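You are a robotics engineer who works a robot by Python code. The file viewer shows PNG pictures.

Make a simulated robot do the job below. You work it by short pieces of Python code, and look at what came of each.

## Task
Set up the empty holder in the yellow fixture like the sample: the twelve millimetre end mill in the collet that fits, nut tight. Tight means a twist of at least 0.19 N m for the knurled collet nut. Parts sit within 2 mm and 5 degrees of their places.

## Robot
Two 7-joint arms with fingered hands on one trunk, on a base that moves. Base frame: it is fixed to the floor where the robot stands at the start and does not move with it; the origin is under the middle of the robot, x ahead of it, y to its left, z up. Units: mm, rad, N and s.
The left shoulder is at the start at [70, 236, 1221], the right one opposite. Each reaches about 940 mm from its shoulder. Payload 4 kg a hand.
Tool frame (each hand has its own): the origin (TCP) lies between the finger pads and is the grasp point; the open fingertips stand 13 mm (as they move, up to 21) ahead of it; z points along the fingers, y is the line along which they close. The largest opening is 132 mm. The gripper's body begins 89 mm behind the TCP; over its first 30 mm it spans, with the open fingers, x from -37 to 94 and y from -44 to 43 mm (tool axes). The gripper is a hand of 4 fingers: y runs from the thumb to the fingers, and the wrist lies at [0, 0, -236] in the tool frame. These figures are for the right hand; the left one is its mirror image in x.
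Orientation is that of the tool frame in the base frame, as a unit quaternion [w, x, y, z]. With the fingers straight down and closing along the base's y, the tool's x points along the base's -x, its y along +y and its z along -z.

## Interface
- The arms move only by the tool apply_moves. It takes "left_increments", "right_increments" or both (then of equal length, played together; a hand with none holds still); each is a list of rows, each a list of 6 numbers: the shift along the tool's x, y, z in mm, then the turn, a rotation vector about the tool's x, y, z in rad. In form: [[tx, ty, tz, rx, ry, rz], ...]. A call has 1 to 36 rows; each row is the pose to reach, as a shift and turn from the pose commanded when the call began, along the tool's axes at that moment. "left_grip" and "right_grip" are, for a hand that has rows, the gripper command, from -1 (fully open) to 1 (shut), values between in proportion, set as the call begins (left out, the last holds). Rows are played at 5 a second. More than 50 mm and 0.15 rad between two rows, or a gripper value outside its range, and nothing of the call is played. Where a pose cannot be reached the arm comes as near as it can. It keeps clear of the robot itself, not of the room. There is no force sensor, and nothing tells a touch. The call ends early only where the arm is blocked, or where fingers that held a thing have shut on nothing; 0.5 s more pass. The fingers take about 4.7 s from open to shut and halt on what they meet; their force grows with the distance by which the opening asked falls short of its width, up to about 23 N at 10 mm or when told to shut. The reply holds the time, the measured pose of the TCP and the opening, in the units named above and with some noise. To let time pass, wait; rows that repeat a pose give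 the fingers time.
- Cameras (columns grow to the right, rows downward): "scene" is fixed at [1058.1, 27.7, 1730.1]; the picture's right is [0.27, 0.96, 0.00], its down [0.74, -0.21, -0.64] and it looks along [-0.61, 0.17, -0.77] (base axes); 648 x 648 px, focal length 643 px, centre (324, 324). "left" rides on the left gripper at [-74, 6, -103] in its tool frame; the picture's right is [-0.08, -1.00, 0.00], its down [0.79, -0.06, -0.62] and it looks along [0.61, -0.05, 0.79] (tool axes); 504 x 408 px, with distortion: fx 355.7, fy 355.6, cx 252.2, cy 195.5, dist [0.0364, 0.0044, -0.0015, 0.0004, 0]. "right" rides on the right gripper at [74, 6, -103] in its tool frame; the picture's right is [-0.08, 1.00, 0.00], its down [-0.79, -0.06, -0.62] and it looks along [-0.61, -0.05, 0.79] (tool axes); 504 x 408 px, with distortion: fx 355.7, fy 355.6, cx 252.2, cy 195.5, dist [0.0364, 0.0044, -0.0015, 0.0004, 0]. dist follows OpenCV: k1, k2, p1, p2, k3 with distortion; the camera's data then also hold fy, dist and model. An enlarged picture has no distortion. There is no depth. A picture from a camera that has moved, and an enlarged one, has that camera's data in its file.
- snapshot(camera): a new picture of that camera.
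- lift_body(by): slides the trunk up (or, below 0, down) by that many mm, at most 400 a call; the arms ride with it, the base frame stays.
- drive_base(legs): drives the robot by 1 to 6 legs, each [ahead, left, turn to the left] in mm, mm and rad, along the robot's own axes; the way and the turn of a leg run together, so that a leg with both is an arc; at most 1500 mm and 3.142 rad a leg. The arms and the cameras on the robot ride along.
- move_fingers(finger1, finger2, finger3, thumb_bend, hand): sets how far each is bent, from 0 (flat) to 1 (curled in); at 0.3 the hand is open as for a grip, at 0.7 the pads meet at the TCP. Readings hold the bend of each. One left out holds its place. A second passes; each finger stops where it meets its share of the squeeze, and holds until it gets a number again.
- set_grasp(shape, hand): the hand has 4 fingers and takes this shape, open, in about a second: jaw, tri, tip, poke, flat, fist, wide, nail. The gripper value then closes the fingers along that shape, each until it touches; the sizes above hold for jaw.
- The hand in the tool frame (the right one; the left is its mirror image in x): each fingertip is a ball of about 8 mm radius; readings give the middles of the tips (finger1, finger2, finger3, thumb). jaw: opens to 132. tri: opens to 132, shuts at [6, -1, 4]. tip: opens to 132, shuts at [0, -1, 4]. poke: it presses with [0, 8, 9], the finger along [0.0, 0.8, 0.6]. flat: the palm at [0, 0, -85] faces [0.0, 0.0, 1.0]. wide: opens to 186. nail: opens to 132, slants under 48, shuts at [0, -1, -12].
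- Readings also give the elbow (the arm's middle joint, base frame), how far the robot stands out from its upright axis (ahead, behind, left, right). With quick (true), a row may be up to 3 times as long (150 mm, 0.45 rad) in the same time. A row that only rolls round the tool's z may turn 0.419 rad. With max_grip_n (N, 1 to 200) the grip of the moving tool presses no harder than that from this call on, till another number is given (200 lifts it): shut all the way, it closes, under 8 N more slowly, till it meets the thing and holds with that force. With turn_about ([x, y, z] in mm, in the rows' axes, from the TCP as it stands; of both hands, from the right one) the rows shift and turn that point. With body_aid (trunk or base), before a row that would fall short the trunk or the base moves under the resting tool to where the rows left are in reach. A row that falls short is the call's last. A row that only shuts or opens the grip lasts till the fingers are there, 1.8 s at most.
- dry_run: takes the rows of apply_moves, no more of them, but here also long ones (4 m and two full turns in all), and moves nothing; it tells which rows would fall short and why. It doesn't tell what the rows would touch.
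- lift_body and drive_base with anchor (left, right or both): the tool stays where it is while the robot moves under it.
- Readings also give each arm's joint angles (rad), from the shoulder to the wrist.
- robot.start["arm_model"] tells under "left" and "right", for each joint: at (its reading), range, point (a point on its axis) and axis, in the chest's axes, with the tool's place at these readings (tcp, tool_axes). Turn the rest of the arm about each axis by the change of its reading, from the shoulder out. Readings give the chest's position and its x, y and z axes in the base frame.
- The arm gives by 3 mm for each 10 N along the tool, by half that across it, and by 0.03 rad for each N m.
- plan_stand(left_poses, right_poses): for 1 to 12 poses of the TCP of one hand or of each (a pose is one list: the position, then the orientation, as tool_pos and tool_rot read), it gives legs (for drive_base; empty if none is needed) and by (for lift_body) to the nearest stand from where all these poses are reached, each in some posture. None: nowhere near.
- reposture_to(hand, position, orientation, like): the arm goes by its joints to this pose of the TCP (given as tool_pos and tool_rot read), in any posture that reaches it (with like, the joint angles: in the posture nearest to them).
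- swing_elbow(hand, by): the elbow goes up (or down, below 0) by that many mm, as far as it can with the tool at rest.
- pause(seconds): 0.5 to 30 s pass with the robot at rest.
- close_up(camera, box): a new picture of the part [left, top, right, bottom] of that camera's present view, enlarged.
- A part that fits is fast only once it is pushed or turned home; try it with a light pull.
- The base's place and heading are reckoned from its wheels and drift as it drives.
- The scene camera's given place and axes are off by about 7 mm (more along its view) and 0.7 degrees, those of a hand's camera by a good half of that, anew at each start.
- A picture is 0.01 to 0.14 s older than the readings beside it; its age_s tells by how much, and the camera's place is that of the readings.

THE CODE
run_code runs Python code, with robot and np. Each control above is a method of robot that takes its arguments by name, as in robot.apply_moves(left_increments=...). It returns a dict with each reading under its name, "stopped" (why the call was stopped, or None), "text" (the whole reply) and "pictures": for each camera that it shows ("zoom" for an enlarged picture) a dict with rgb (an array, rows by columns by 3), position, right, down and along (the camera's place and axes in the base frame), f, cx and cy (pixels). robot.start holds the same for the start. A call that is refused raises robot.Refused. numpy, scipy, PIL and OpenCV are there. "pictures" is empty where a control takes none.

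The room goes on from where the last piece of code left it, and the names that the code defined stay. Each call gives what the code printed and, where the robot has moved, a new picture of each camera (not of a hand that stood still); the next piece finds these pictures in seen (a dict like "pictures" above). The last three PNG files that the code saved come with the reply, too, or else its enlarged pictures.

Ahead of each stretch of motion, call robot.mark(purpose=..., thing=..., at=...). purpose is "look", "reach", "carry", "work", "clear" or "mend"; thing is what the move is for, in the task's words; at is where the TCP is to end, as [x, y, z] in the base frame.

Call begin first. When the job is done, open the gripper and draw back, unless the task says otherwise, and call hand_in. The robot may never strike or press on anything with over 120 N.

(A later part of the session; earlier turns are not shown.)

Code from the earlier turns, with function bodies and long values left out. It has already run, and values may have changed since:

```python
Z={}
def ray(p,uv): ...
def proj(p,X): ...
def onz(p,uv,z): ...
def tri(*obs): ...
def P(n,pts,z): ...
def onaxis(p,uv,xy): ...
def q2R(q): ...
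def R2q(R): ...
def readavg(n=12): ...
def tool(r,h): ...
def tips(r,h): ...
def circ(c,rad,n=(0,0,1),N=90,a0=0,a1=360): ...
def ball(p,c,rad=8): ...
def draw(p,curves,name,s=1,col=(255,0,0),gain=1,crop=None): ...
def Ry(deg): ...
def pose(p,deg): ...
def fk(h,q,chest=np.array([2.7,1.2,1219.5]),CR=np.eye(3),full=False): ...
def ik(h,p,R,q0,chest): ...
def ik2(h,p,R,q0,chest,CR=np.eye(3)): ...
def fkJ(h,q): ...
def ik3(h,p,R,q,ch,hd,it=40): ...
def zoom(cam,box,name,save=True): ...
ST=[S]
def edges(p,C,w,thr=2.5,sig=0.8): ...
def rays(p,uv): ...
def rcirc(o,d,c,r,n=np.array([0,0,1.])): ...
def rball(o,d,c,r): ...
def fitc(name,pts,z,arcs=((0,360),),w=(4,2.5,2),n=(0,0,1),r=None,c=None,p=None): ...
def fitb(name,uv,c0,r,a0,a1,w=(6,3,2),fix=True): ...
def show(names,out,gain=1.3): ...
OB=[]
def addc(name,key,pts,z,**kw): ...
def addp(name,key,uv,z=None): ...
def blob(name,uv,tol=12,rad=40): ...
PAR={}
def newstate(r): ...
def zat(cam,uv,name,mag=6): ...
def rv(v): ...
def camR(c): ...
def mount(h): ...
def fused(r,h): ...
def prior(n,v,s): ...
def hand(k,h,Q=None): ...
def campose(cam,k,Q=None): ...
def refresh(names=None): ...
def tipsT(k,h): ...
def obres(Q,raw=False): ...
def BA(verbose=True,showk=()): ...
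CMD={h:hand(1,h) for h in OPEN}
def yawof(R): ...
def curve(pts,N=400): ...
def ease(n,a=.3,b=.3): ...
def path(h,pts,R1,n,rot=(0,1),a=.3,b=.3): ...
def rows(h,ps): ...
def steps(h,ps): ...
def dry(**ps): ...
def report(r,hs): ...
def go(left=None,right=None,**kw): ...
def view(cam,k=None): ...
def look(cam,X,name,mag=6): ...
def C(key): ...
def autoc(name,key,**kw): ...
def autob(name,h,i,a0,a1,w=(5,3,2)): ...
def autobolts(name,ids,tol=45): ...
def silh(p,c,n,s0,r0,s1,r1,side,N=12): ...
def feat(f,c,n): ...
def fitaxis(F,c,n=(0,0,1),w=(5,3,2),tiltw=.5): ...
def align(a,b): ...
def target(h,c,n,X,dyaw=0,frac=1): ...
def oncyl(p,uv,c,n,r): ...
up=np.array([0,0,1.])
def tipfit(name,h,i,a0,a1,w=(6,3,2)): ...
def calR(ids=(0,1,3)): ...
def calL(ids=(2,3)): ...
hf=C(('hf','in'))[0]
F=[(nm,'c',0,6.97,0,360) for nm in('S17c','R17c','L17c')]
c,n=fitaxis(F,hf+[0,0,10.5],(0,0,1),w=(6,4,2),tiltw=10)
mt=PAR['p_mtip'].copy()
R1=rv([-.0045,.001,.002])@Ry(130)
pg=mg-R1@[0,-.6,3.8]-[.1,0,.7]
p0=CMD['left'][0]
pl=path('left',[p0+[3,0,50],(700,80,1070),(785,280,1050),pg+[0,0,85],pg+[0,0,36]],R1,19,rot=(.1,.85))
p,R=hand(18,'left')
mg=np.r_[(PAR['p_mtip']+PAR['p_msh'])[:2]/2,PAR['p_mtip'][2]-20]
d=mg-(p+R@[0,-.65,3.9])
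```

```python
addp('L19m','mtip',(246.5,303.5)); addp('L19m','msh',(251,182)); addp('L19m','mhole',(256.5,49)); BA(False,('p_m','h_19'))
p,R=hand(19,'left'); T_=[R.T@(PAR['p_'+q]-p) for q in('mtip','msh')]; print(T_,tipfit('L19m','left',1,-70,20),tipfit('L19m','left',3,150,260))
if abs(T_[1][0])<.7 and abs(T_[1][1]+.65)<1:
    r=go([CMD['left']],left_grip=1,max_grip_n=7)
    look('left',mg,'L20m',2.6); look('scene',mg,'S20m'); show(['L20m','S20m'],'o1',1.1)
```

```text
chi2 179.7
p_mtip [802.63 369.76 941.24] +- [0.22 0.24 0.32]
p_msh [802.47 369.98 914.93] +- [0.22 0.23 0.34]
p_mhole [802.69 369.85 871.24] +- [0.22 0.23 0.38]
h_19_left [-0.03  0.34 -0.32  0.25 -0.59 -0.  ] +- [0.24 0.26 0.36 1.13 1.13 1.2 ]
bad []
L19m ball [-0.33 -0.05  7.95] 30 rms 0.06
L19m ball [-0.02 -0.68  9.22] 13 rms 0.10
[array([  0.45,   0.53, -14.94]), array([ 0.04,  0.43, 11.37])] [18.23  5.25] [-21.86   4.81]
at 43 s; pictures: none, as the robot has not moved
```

```python
r=go([(CMD['left'][0]+CMD['left'][1]@[.15,1.2,1.0],CMD['left'][1])])
r=go([CMD['left']],left_grip=1,max_grip_n=7)
look('left',mg,'L21m',2.6); look('scene',mg,'S21m'); show(['L21m','S21m'],'o1',1.1)
```

```text
state 20 t 43.8 stopped None ["left joints allow a turn about the tool's z of: [3.142, -3.491]"]
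left at [801.88 370.34 924.59] yaw 130.21 z [   0.59   -5.57 -999.98] | err [0.26 1.13 1.3 ] mrad [-6.07 -1.58  1.58] 
  open 19.8 [0.04, 0.64, 0.02, 0.64] [[-23.2, 99.3, -9.0], [-0.2, 17.9, 5.2], [23.4, 100.5, -11.5], [0.2, -21.8, 3.5]] 
  q [-0.787, 2.196, 0.192, 1.337, -0.969, 0.567, -0.274] chest [128.9, -35.0, 1219.7]
state 21 t 45.1 stopped None ["left joints allow a turn about the tool's z of: [3.142, -3.491]"]
left at [801.94 370.44 924.28] yaw 130.20 z [  -0.12   -6.3  -999.98] | err [0.33 1.23 0.98] mrad [-6.8  -0.87  1.53] 
  open 6.6 [0.08, 0.68, 0.11, 0.68] [[-22.8, 96.3, -7.7], [0.0, 12.0, 4.2], [23.1, 93.0, -3.5], [0.4, -13.2, 4.6]] 
  q [-0.787, 2.196, 0.192, 1.337, -0.967, 0.569, -0.274] chest [129.1, -35.0, 1219.7]
at 45 s; pictures: scene, left, o1.png
```

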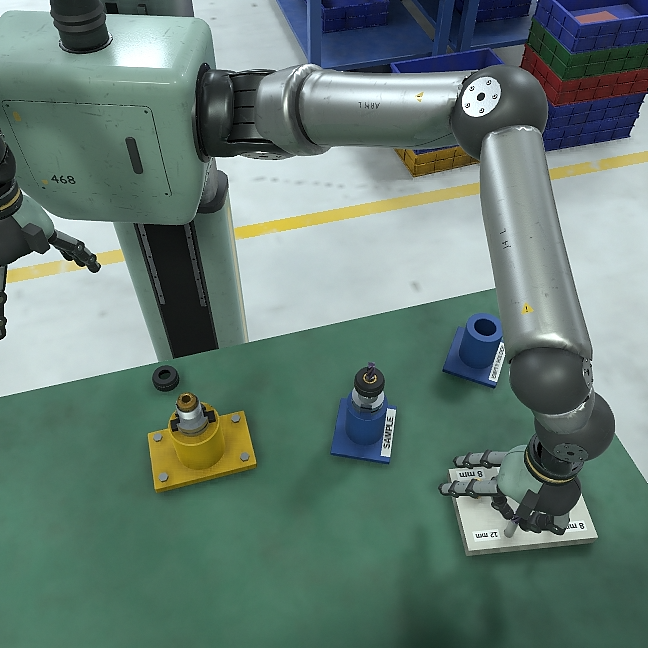

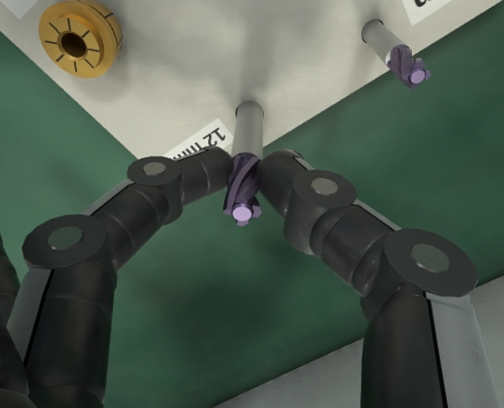

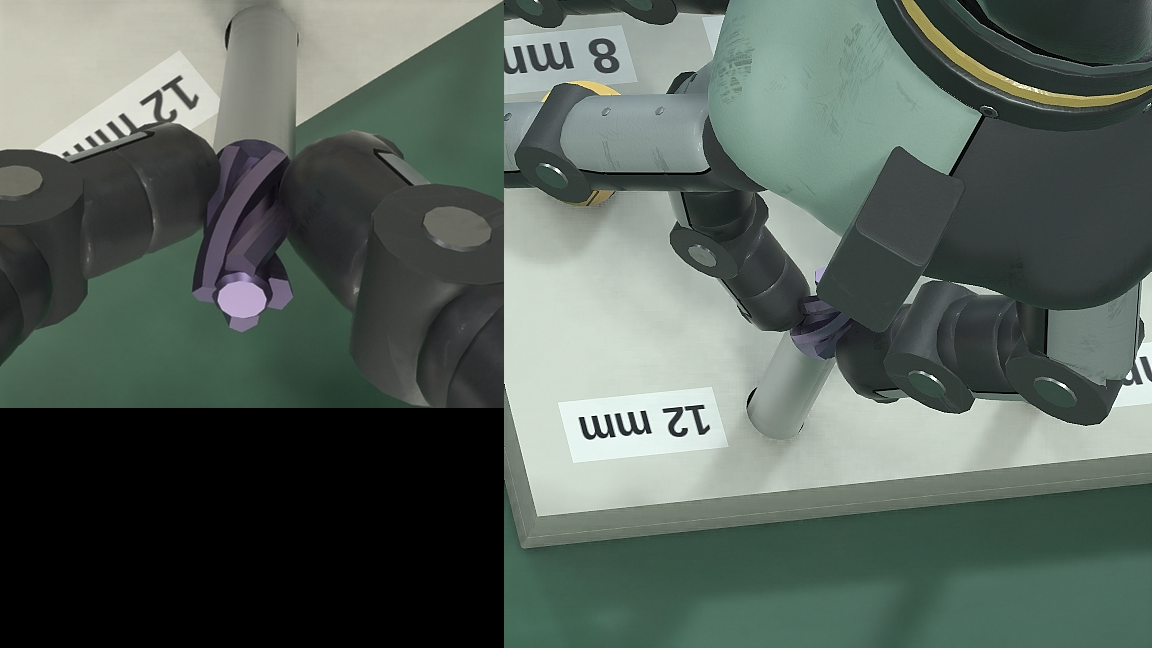

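```python
cf=C(('cf','ch'))[0]; p0=CMD['left'][0]; mt=PAR['p_mtip'].copy(); p2,R2=target('left',mt,up,cf+[1,1,100],50)
pl=path('left',[p0+[0,0,60],p0+[0,0,130],(765,260,1095),(690,90,1110),p2+[8,2,25],p2],R2,24,rot=(.2,.9),a=.35)
d=robot.dry_run(left_increments=rows('left',pl+[(p2-[0,0,35],R2),(p2-[0,0,70],R2)]))['text']; print(steps('left',pl),d)
if d.startswith('every row'):
    robot.mark(purpose='carry',thing='12 mm end mill',at=[559.8,-18,1016])
    r=go(pl); k=len(ST)-1
    look('left',cf+[0,0,55],'L22m',1.8); look('scene',cf+[0,0,40],'S22m'); look('right',cf+[0,0,30],'R22m',3.5); show(['L22m','S22m','R22m'],'o1',1.2)
```

```text
(np.float64(34.213539105698814), 0.07094121420927212) every row is in reach
left fingertips at the last pose, as now bent (base frame): [[537.0, -115.0, 1021.0], [560.0, -31.0, 1009.0], [583.0, -112.0, 1018.0], [560.0, -6.0, 1010.0]]
state 22 t 50.3 stopped None ["left joints allow a turn about the tool's z of: [4.887, -1.047]"]
left at [ 559.86  -19.63 1085.18] yaw -179.81 z [   -0.34     0.1  -1000.  ] | err [-0.72 -1.46  1.6 ] mrad [ 0.54 -0.69  1.34] 
  open 6.2 [0.22, 0.68, 0.17, 0.68] [[-23.1, 82.1, 1.7], [0.0, 12.0, 4.2], [22.9, 85.1, 0.4], [0.4, -13.2, 4.6]] 
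  q [-0.609, 2.543, 1.03, 2.231, -1.14, 0.641, 1.892] chest [128.8, -37.3, 1220.8]
at 50 s; pictures: scene, left, o1.png
```

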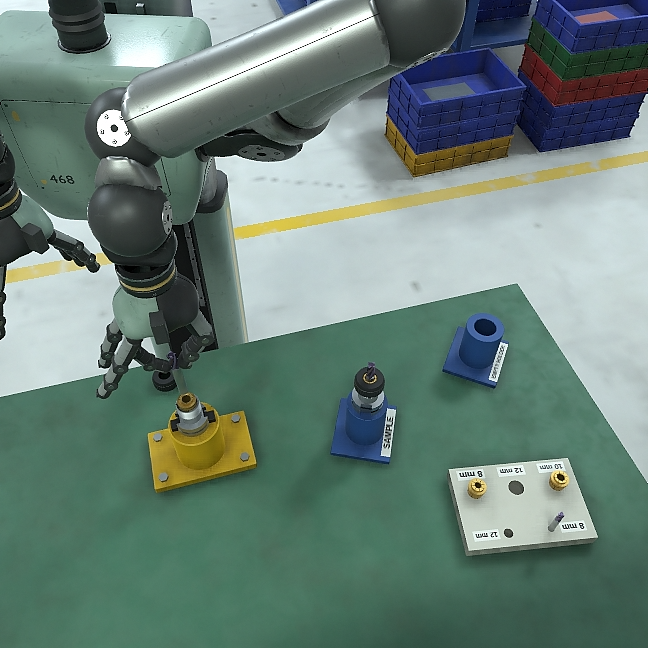

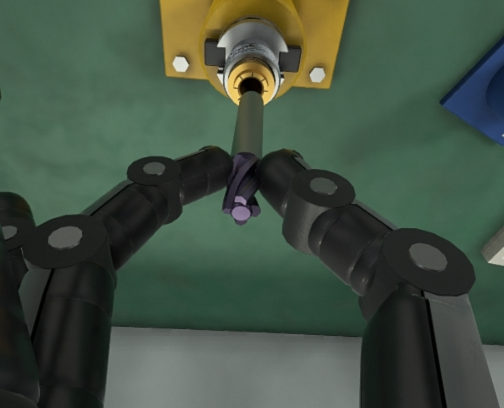

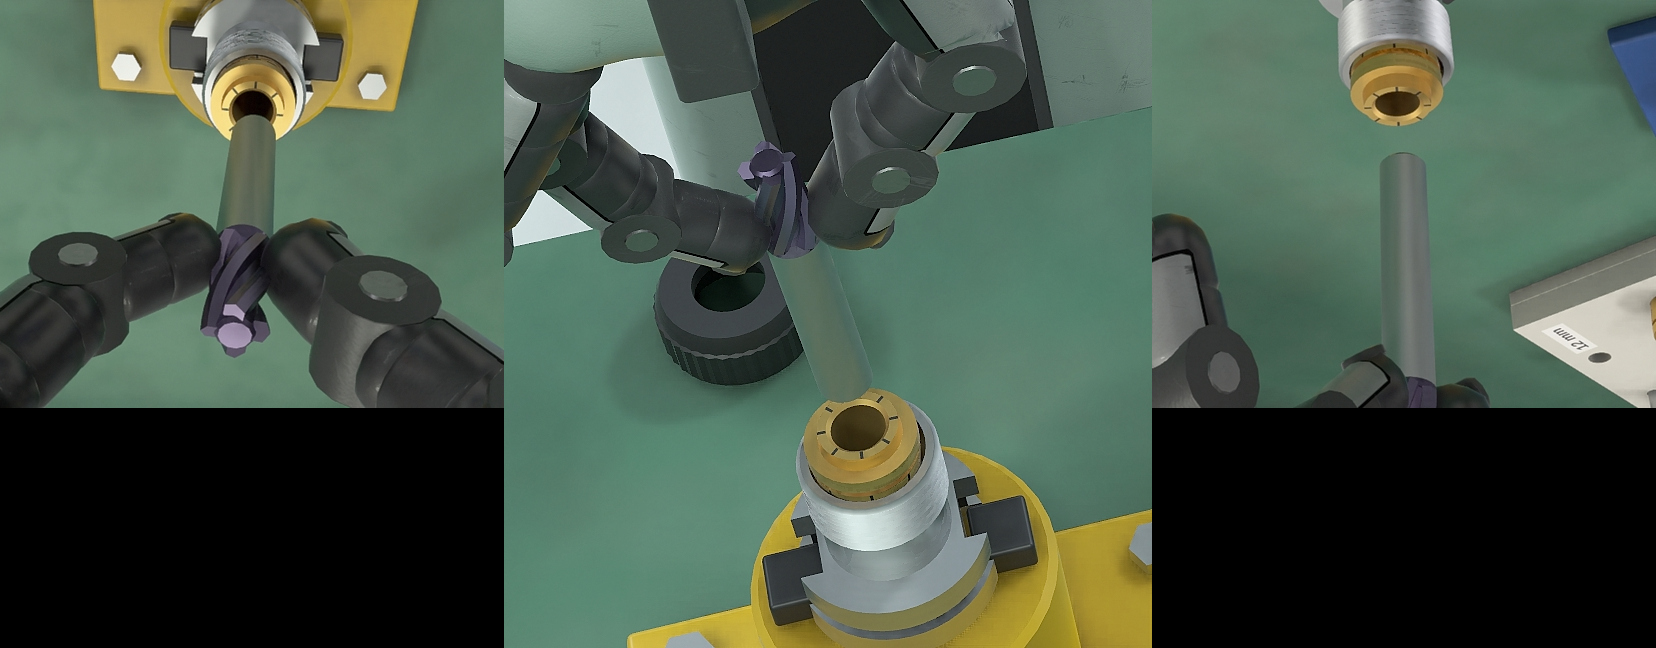

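```python
def millfit(cb,n,w=(6,4,2),top=50,cal=True):
    "cb: guess of the shank's lower end"
    k=len(ST)-1; L,Sn,Rn=['%s%dm'%(a,k) for a in 'LSR']
    look('left',cb+[0,0,22],L,3); look('scene',cb+[0,0,25],Sn); look('right',cb+[0,0,12],Rn,3.8)
    if cal:
        calR((0,1)); calL(); BA(False)
        autoc(L,('cf','ch'),w=(3,2),arcs=((100,260),)); autoc(Rn,('cf','ch'),w=(3,2),arcs=((135,315),)); autoc(Sn,('cf','ch'),w=(3,2),arcs=((-85,95),)); BA(False,('cf',))
    F=[(nm,'s',6,6,top,6,s) for s in(1,-1) for nm in(L,Sn,Rn)]+[(L,'c',0,6,120,240),(Rn,'c',0,6,165,285),(Sn,'c',0,6,-55,65)]
    c,n=fitaxis(F,cb,n,w=w); print('vs collet',c-C(('cf','ch'))[0]); show([L,Sn,Rn],'o1',1.2); return c,n
tp,e=tri((Z['L22m'],(234.5,335)),(Z['S22m'],(262,162))); bt,e2=tri((Z['L22m'],(254,134)),(Z['S22m'],(341,380)),(Z['R22m'],(251,164))); v=tp-bt; print(tp,e,bt,e2,np.linalg.norm(v),np.degrees(v[:2]/v[2]))
c,n=millfit(bt,v); v=tp-c; print(np.linalg.norm(v),np.degrees(v[:2]/v[2]))
```

```text
[ 560.46  -20.69 1101.71] [0.01, 0.01] [ 559.54  -17.78 1019.67] [0.27, 0.24, 0.25] 82.09654204018948 [ 0.64 -2.03]
R22f [183.84  42.12] [183.71  44.14] 710
R22f [405.83 191.46] [406.25 193.36] 498
R22n c [415.46 -54.32] z 870.2 r 9.94 n 71 / 71 rms 0.04
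L22f [377.5  150.01] [377.6  150.64] 640
L22f [102.64 128.24] [102.36 129.23] 669
L22f c [560.38 -17.76] z 958.5 r 23.20 n 23 / 24 rms 0.05
chi2 183.7
bad []
L22m c [560.08 -18.07] z 1001.6 r 7.02 n 29 / 29 rms 0.03
R22m c [560.02 -18.  ] z 1001.6 r 6.52 n 26 / 29 rms 0.10
S22m c [560.33 -17.7 ] z 1001.6 r 6.50 n 32 / 34 rms 0.09
chi2 213.5
ax_cf [559.89 -17.96] +- [0.16 0.16]
c_cf_ch [1001.66    6.91] +- [0.23 0.03]
bad [('R22m', ('cf', 'ch'), 5.4), ('S22m', ('cf', 'ch'), 16.1)]
axis at [ 559.69  -17.74 1019.66] tilt deg [ 0.22 -1.91] med res 0.07 inl 0.88
vs collet [-0.2   0.22 18.  ]
82.10342546255632 [ 0.54 -2.06]
at 50 s; pictures: o1.png
```

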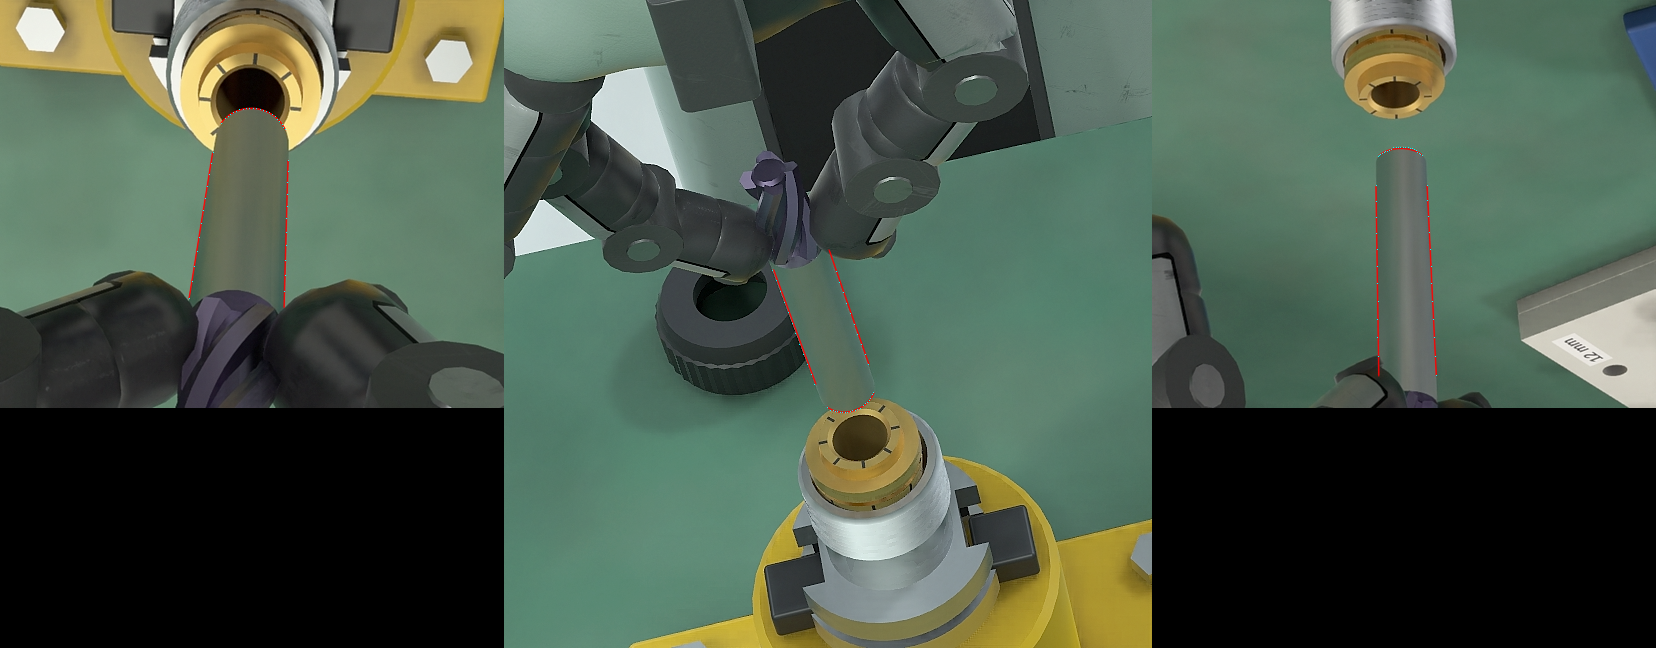

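```python
OB[:]=[o for o in OB if not(o[0] in('R22m','S22m'))]; BA(False,('cf',))
cf=C(('cf','ch'))[0]; n=(n+v/np.linalg.norm(v))/2; n/=np.linalg.norm(n)
p2,R2=target('left',c,n,cf+[0,0,3.3]); pl=path('left',[p2],R2,4); 
d=robot.dry_run(left_increments=rows('left',pl+[(p2-[0,0,25],R2),(p2-[0,0,56],R2)]))['text']; print(d)
if d.startswith('every row'):
    r=go(pl); calR((0,1)); calL(); BA(False,('cf',)); c,n=millfit(cf+[0,0,3.3],up,cal=False,w=(8,5,3,2))
```

```text
chi2 184.8
ax_cf [559.89 -18.04] +- [0.16 0.16]
c_cf_ch [1001.6     6.96] +- [0.23 0.03]
bad []
every row is in reach
left fingertips at the last pose, as now bent (base frame): [[536.0, -99.0, 1014.0], [559.0, -29.0, 1009.0], [582.0, -103.0, 1017.0], [559.0, -4.0, 1009.0]]
state 23 t 51.4 stopped None ["left joints allow a turn about the tool's z of: [4.887, -1.047]"]
left at [ 558.96  -16.81 1069.84] yaw -179.86 z [   8.11  -30.45 -999.5 ] | err [-1.41 -0.55  1.03] mrad [ 4.59 -2.54  0.42] 
  open 6.2 [0.22, 0.68, 0.17, 0.68] [[-23.1, 82.1, 1.7], [0.0, 12.0, 4.2], [22.9, 85.1, 0.4], [0.4, -13.2, 4.6]] 
  q [-0.627, 2.506, 1.018, 2.272, -1.11, 0.579, 1.909] chest [128.7, -37.0, 1220.8]
R23f [183.31  42.26] [182.84  43.98] 718
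R23f [405.61 191.46] [405.37 193.29] 504
R23n c [415.6  -54.33] z 870.3 r 9.95 n 70 / 71 rms 0.03
L23f [391.46 162.81] [390.81 163.  ] 698
L23f [105.6  137.63] [105.23 137.94] 712
L23f c [560.07 -17.97] z 958.6 r 23.08 n 23 / 24 rms 0.06
chi2 188.6
ax_cf [559.9  -18.05] +- [0.16 0.15]
c_cf_ch [1001.62    6.95] +- [0.23 0.03]
bad []
axis at [ 559.47  -16.79 1005.4 ] tilt deg [-0.1 -0.2] med res 0.04 inl 0.92
vs collet [-0.43  1.27  3.78]
at 51 s; pictures: scene, left, o1.png
```

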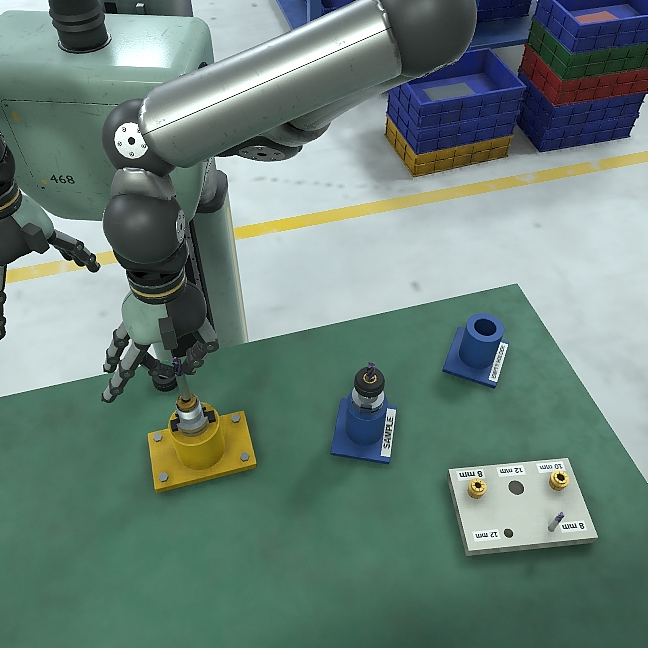

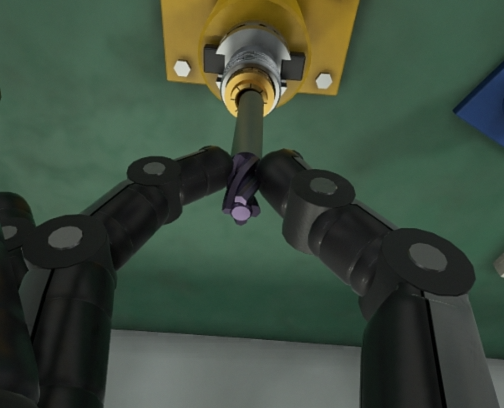

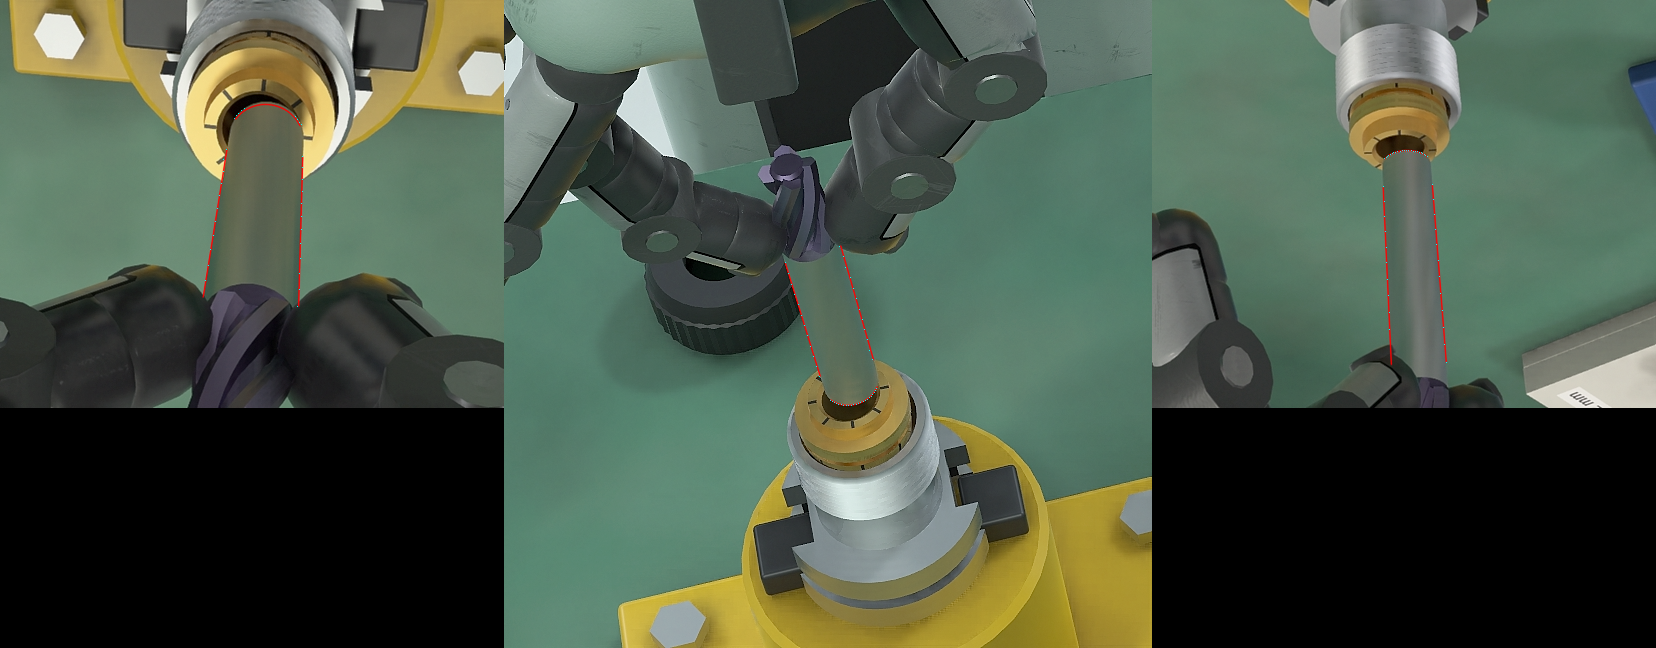

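```python
cf=C(('cf','ch'))[0]; p2,R2=target('left',c,up,cf+[0,0,1.3])
r=go(path('left',[p2],R2,2)); calR((0,1)); calL(); BA(False,()); c,n=millfit(cf+[0,0,1.3],up,cal=False,w=(8,5,3,2))
```

```text
state 24 t 52.1 stopped None ["left joints allow a turn about the tool's z of: [4.887, -1.047]"]
left at [ 560.63  -18.13 1067.79] yaw -179.84 z [   8.9   -30.93 -999.48] | err [-0.17 -0.6   1.46] mrad [ 4.11 -3.32  0.71] 
  open 6.2 [0.22, 0.68, 0.17, 0.68] [[-23.1, 82.1, 1.7], [0.0, 12.0, 4.2], [22.9, 85.1, 0.4], [0.4, -13.2, 4.6]] 
  q [-0.632, 2.512, 1.014, 2.269, -1.107, 0.574, 1.909] chest [128.8, -37.2, 1220.8]
R24f [183.68  42.41] [183.46  44.23] 716
R24f [405.81 191.83] [405.99 193.51] 512
R24n c [415.55 -54.38] z 870.3 r 9.94 n 70 / 71 rms 0.04
L24f [396.29 160.78] [395.28 162.53] 707
L24f [107.95 135.24] [107.31 137.09] 724
L24f c [560.58 -17.95] z 958.6 r 23.01 n 24 / 24 rms 0.04
chi2 192.9
bad []
axis at [ 560.51  -17.99 1002.91] tilt deg [-0.09 -0.37] med res 0.06 inl 0.97
vs collet [0.57 0.06 1.25]
at 52 s; pictures: scene, o1.png
```

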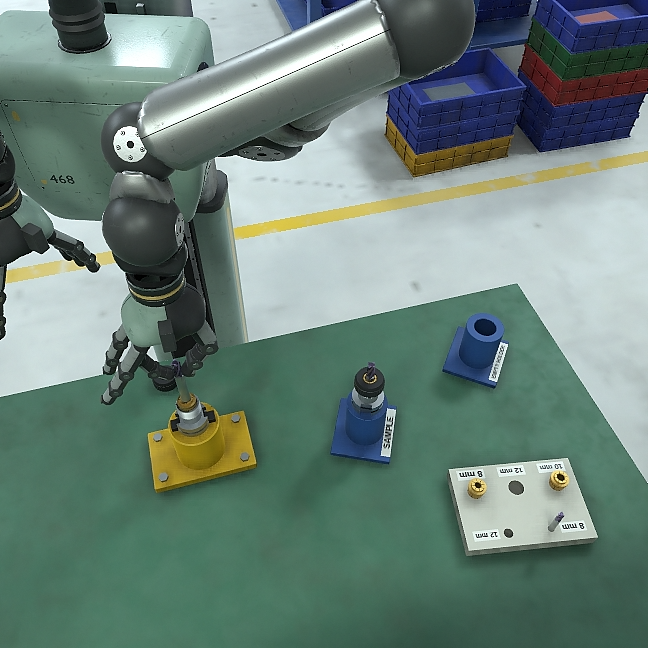

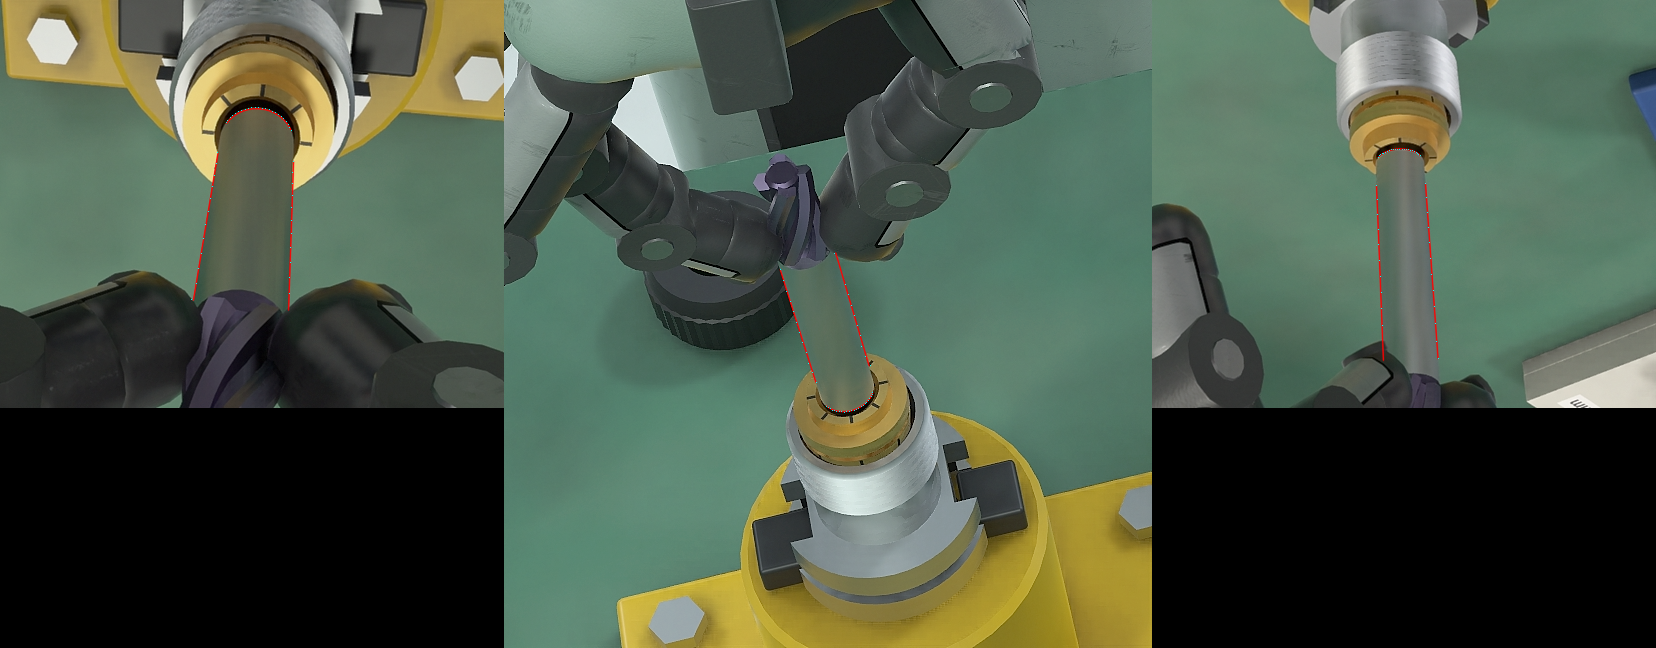

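```python
p0,Rm=CMD['left']; pm0=p0+[-.4,.1,0]
r=go([(pm0-[0,0,d],Rm) for d in(1,3,6,9.5,12)]); k=len(ST)-1
look('left',cf+[0,0,35],'L25m',2.2); look('scene',cf+[0,0,25],'S25m'); look('right',cf+[0,0,15],'R25m',3.5); show(['L25m','S25m','R25m'],'o1',1.2)
print([proj(Z[q],np.r_[cf[:2],1073]) for q in('L25m','S25m')])
```

```text
state 25 t 53.6 stopped None ["left joints allow a turn about the tool's z of: [4.887, -1.047]"]
left at [ 559.73  -16.72 1055.45] yaw -179.88 z [   8.33  -30.27 -999.51] | err [-0.67  0.71  1.13] mrad [ 4.77 -2.78  0.01] 
  open 6.2 [0.22, 0.68, 0.17, 0.68] [[-23.1, 82.1, 1.7], [0.0, 12.0, 4.2], [22.9, 85.1, 0.4], [0.4, -13.2, 4.6]] 
  q [-0.712, 2.485, 1.08, 2.281, -1.162, 0.527, 1.911] chest [128.8, -37.1, 1220.5]
[array([[238.44, 340.46]]), array([[287.5 , 200.21]])]
at 54 s; pictures: scene, left, o1.png
```

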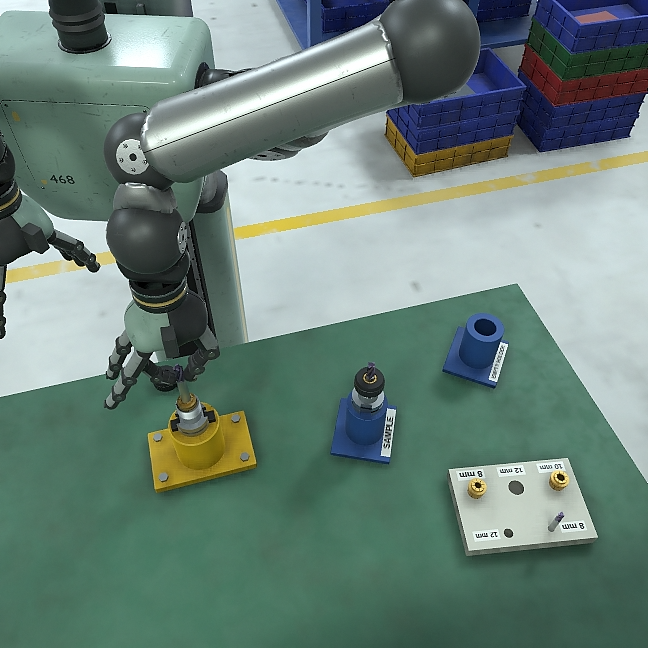

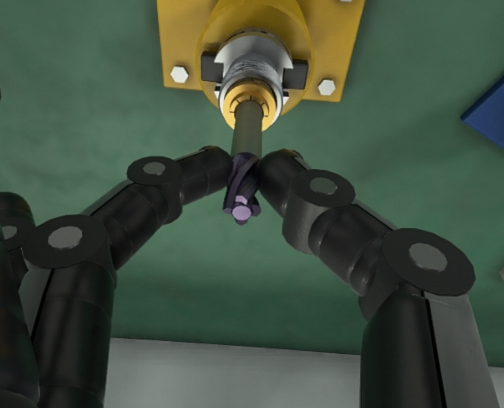

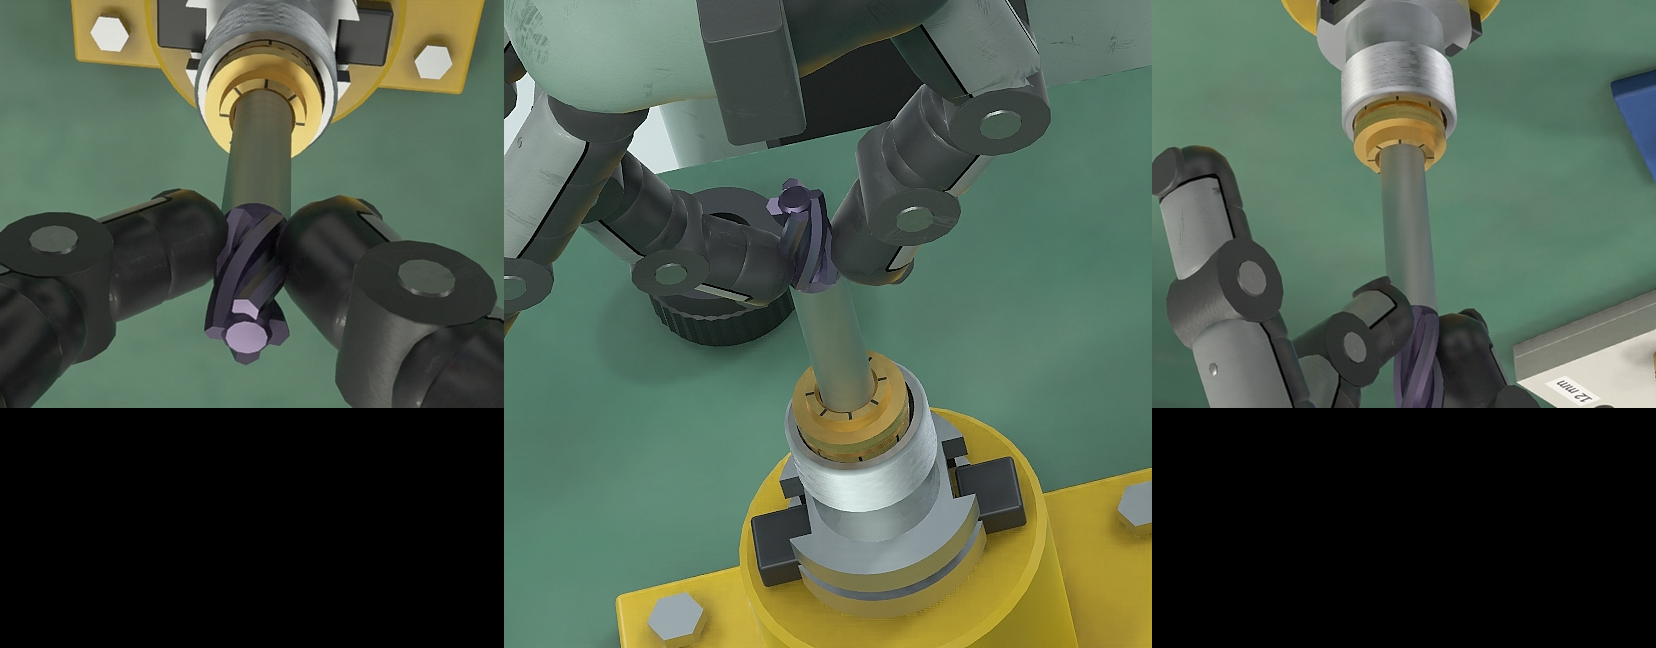

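```python
tp,e=tri((Z['L25m'],(246,337)),(Z['S25m'],(289.5,200))); print(tp,e)
p0=CMD['left'][0]; sh=np.array([.2,-.8,0])
r=go(path('left',[p0+sh-[0,0,6],p0+sh-[0,0,40.7]],None,7,b=.5)); k=len(ST)-1
calR((0,1)); calL(); BA(False,())
look('left',cf+[0,0,15],'L26m',2.2); look('scene',cf+[0,0,15],'S26m'); look('right',cf+[0,0,10],'R26m',4); show(['L26m','S26m','R26m'],'o1',1.2)
print([proj(Z[q],np.r_[cf[:2],1033.1]) for q in('L26m','S26m','R26m')])
```

```text
[ 559.59  -17.37 1072.52] [0.31, 0.31]
state 26 t 55.3 stopped None ["left joints allow a turn about the tool's z of: [4.887, -1.047]"]
left at [ 559.89  -19.35 1016.48] yaw -179.82 z [   7.96  -31.41 -999.47] | err [-0.7  -1.12  2.85] mrad [ 3.62 -2.37  1.07] 
  open 6.2 [0.22, 0.68, 0.17, 0.68] [[-23.1, 82.1, 1.7], [0.0, 12.0, 4.2], [22.9, 85.1, 0.4], [0.4, -13.2, 4.6]] 
  q [-0.787, 2.503, 1.03, 2.299, -1.112, 0.415, 1.93] chest [128.6, -36.9, 1220.6]
R26f [183.39  42.71] [183.45  44.22] 710
R26f [405.43 192.05] [405.92 193.56] 502
R26n c [415.36 -54.44] z 870.3 r 9.93 n 70 / 71 rms 0.03
L26f [417.55 215.57] [415.37 215.49] 904
L26f [ 84.99 186.48] [ 82.55 186.83] 920
L26f c [560.16 -18.45] z 958.6 r 23.09 n 24 / 24 rms 0.04
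chi2 197.8
bad []
[array([[246.64, 273.05]]), array([[311.93, 281.97]]), array([[257.29, 291.83]])]
at 55 s; pictures: scene, left, o1.png
```

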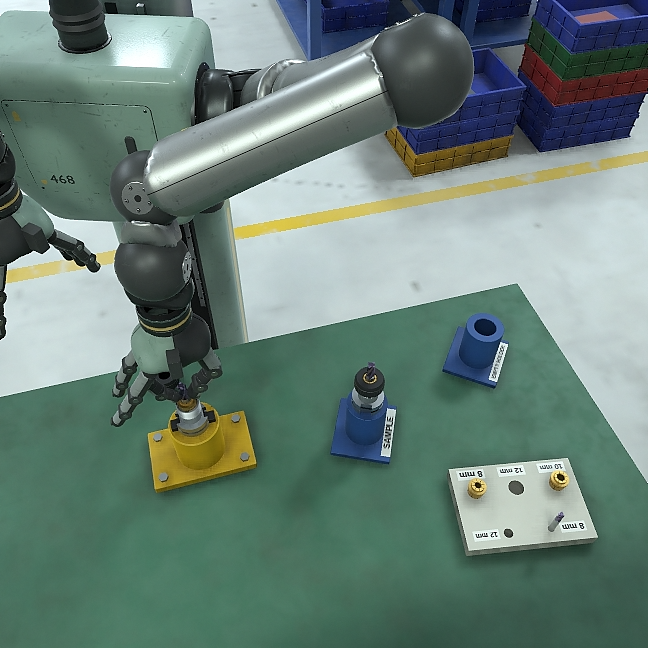

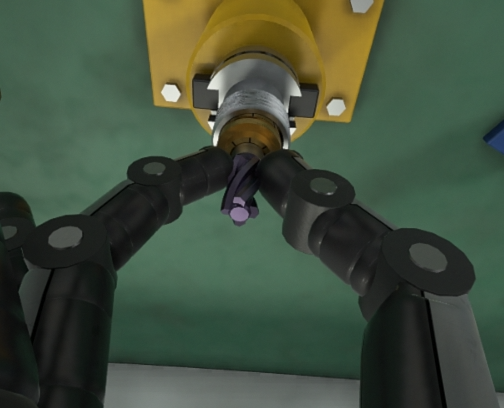

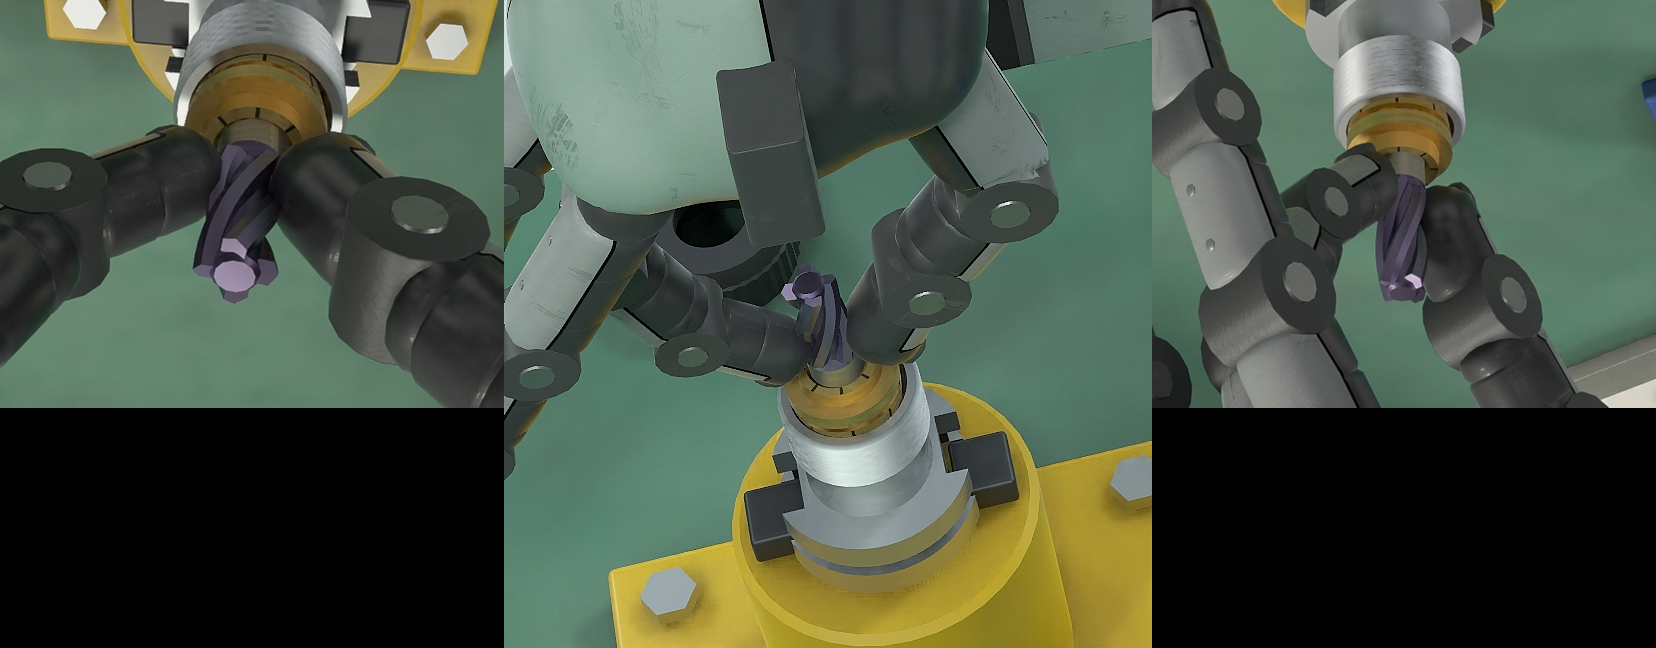

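```python
tp,e=tri((Z['L26m'],(235,276)),(Z['S26m'],(304,284)),(Z['R26m'],(250,294))); hf=C(('hf','in'))[0]; print(tp,e,tp-hf,'sample',PAR['p_stip'][2]-PAR['c_hold_in'][0])
r=go(path('left',[CMD['left'][0]+[0,1.5,.7]],None,1))
robot.mark(purpose='clear',thing='12 mm end mill',at=[660,110,1100])
r=go([CMD['left']],left_grip=0.5)
calR((0,1)); calL(); BA(False,())
look('left',cf+[0,0,15],'L28m',2.2); look('scene',cf+[0,0,15],'S28m'); look('right',cf+[0,0,10],'R28m',4); show(['L28m','S28m','R28m'],'o1',1.2)
print([proj(Z[q],np.r_[hf[:2],1033.1]) for q in('L28m','S28m','R28m')])
```

```text
[ 560.4   -19.68 1033.75] [0.25, 0.06, 0.24] [ 0.4  -1.91 43.04] sample 42.718020829712145
state 27 t 56.0 stopped None ["left joints allow a turn about the tool's z of: [4.887, -1.047]"]
left at [ 560.93  -17.91 1015.91] yaw -179.87 z [   8.37  -30.83 -999.49] | err [ 0.34 -1.18  1.58] mrad [ 4.21 -2.81  0.18] 
  open 6.3 [0.22, 0.68, 0.17, 0.68] [[-23.1, 82.1, 1.7], [0.0, 12.0, 4.2], [22.9, 85.1, 0.4], [0.4, -13.2, 4.6]] 
  q [-0.784, 2.499, 1.03, 2.302, -1.112, 0.415, 1.93] chest [128.8, -37.1, 1220.5]
state 28 t 57.7 stopped None ["left joints allow a turn about the tool's z of: [4.887, -1.047]"]
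left at [ 560.67  -17.71 1015.4 ] yaw -179.88 z [   8.22  -30.77 -999.49] | err [ 0.07 -0.97  1.07] mrad [ 4.27 -2.66  0.1 ] 
  open 32.1 [0.05, 0.6, 0.02, 0.6] [[-23.1, 98.1, -7.8], [-0.3, 23.8, 6.0], [22.5, 100.3, -11.1], [-0.2, -26.7, 4.1]] 
  q [-0.785, 2.499, 1.028, 2.302, -1.112, 0.414, 1.93] chest [128.8, -37.1, 1220.5]
R28f [183.29  42.64] [183.39  44.18] 712
R28f [405.46 192.01] [405.91 193.37] 503
R28n c [415.46 -54.47] z 870.4 r 9.94 n 70 / 71 rms 0.04
L28f [413.66 214.  ] [412.64 216.19] 906
L28f [ 79.19 185.2 ] [ 79.43 187.5 ] 920
L28f c [560.88 -17.84] z 958.6 r 23.02 n 24 / 24 rms 0.04
chi2 203.8
bad []
[array([[247.42, 274.53]]), array([[313.23, 282.  ]]), array([[257.82, 292.32]])]
at 58 s; pictures: scene, left, o1.png
```

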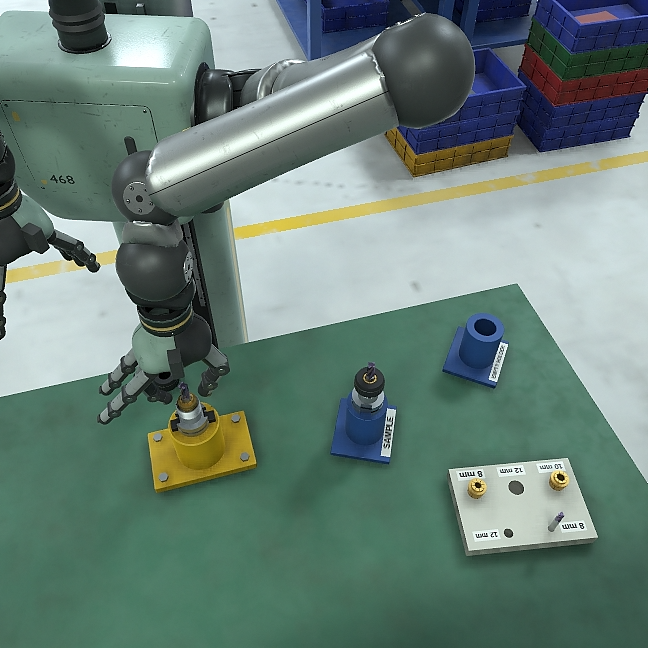

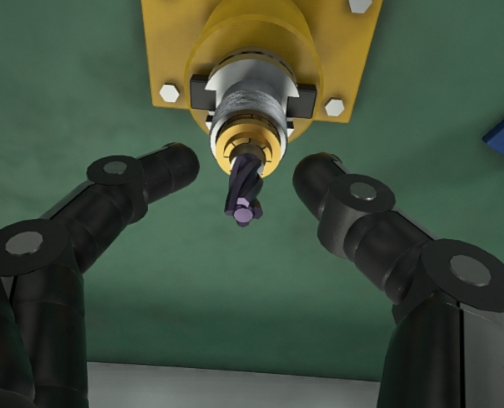

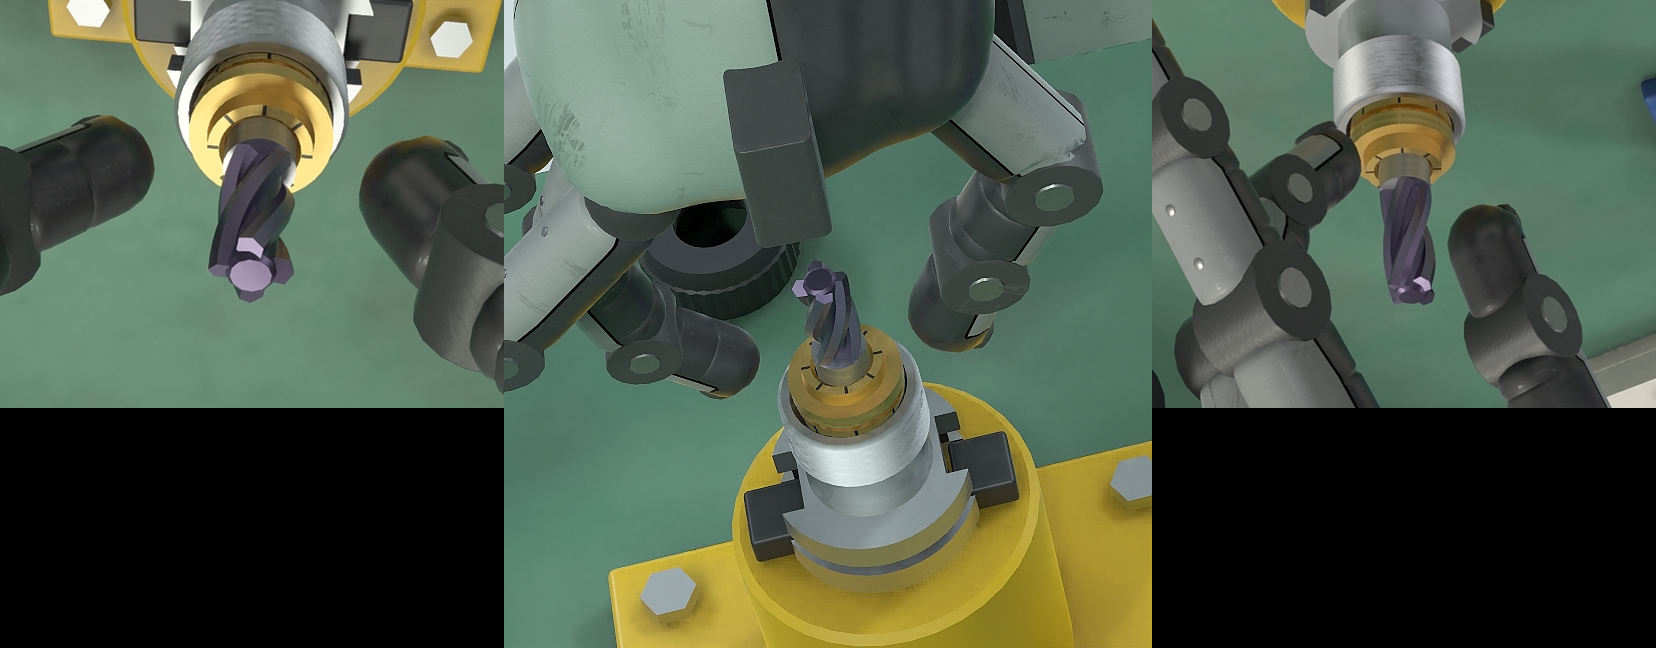

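```python
for nm,uv in(('L28m',(250.5,275.5)),('S28m',(314.5,279)),('R28m',(260,296))): addp(nm,'ftip',uv,1033.6)
BA(False,('ftip','nut'))
nt=C(('nut','hole'))[0]; p0=CMD['left'][0]
pl=path('left',[p0+[0,0,70],(640,60,1105),(720,140,1105)],Ry(50),21,rot=(.1,1),a=.15,b=.15)
pr=[CMD['right']]*6+path('right',[(nt[0],nt[1]-15,1020),(nt[0],nt[1],905)],Ry(130),15)
d=robot.dry_run(left_increments=rows('left',pl+[pl[-1]]),right_increments=rows('right',pr+[(np.r_[nt[:2],866],Ry(130))]))['text']; print(steps('left',pl),steps('right',pr),d)
print(np.array([np.r_[a[0],yawof(a[1]),b[0],yawof(b[1])] for a,b in zip(pl,pr)])[::2])
```

```text
chi2 204.5
ax_nut [415.27 -54.94] +- [0.16 0.16]
c_nut_hole [870.39   9.91] +- [0.26 0.02]
c_nut_top [870.37  18.49] +- [0.28 0.04]
p_ftip [ 559.73  -17.36 1033.74] +- [0.2  0.17 0.25]
bad []
(np.float64(14.556580586066469), 0.1329214416646647) (np.float64(20.401829816105323), 0.1306499219898884) every row is in reach
left fingertips at the last pose, as now bent (base frame): [[659.0, 220.0, 1114.0], [700.0, 155.0, 1100.0], [627.0, 187.0, 1117.0], [739.0, 123.0, 1102.0]]
right fingertips at the last pose, as now bent (base frame): [[372.0, -121.0, 862.0], [357.0, -103.0, 862.0], [343.0, -85.0, 862.0], [472.0, -7.0, 863.0]]
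[[ 560.65  -16.68 1019.55 -179.88  410.   -175.   1095.     45.  ]
 [ 562.66  -14.74 1043.12  179.41  410.   -175.   1095.     45.  ]
 [ 570.71   -6.96 1069.79  164.18  410.   -175.   1095.     45.  ]
 [ 586.48    8.28 1088.47  148.94  410.17 -171.51 1092.48   46.58]
 [ 606.57   27.71 1096.17  133.71  411.04 -153.98 1078.85   54.73]
 [ 627.22   47.88 1099.86  118.48  412.41 -125.97 1052.79   68.79]
 [ 647.89   68.25 1102.22  103.25  413.61 -100.04 1021.34   83.76]
 [ 668.54   88.71 1103.71   88.01  414.51  -79.19  986.32   98.73]
 [ 689.18  109.23 1104.57   72.78  415.06  -64.23  948.4   113.7 ]
 [ 709.34  129.35 1104.95   57.88  415.25  -56.94  918.    125.18]
 [ 720.    140.   1105.     50.    415.27  -54.94  905.    130.  ]]
at 58 s; pictures: scene
```

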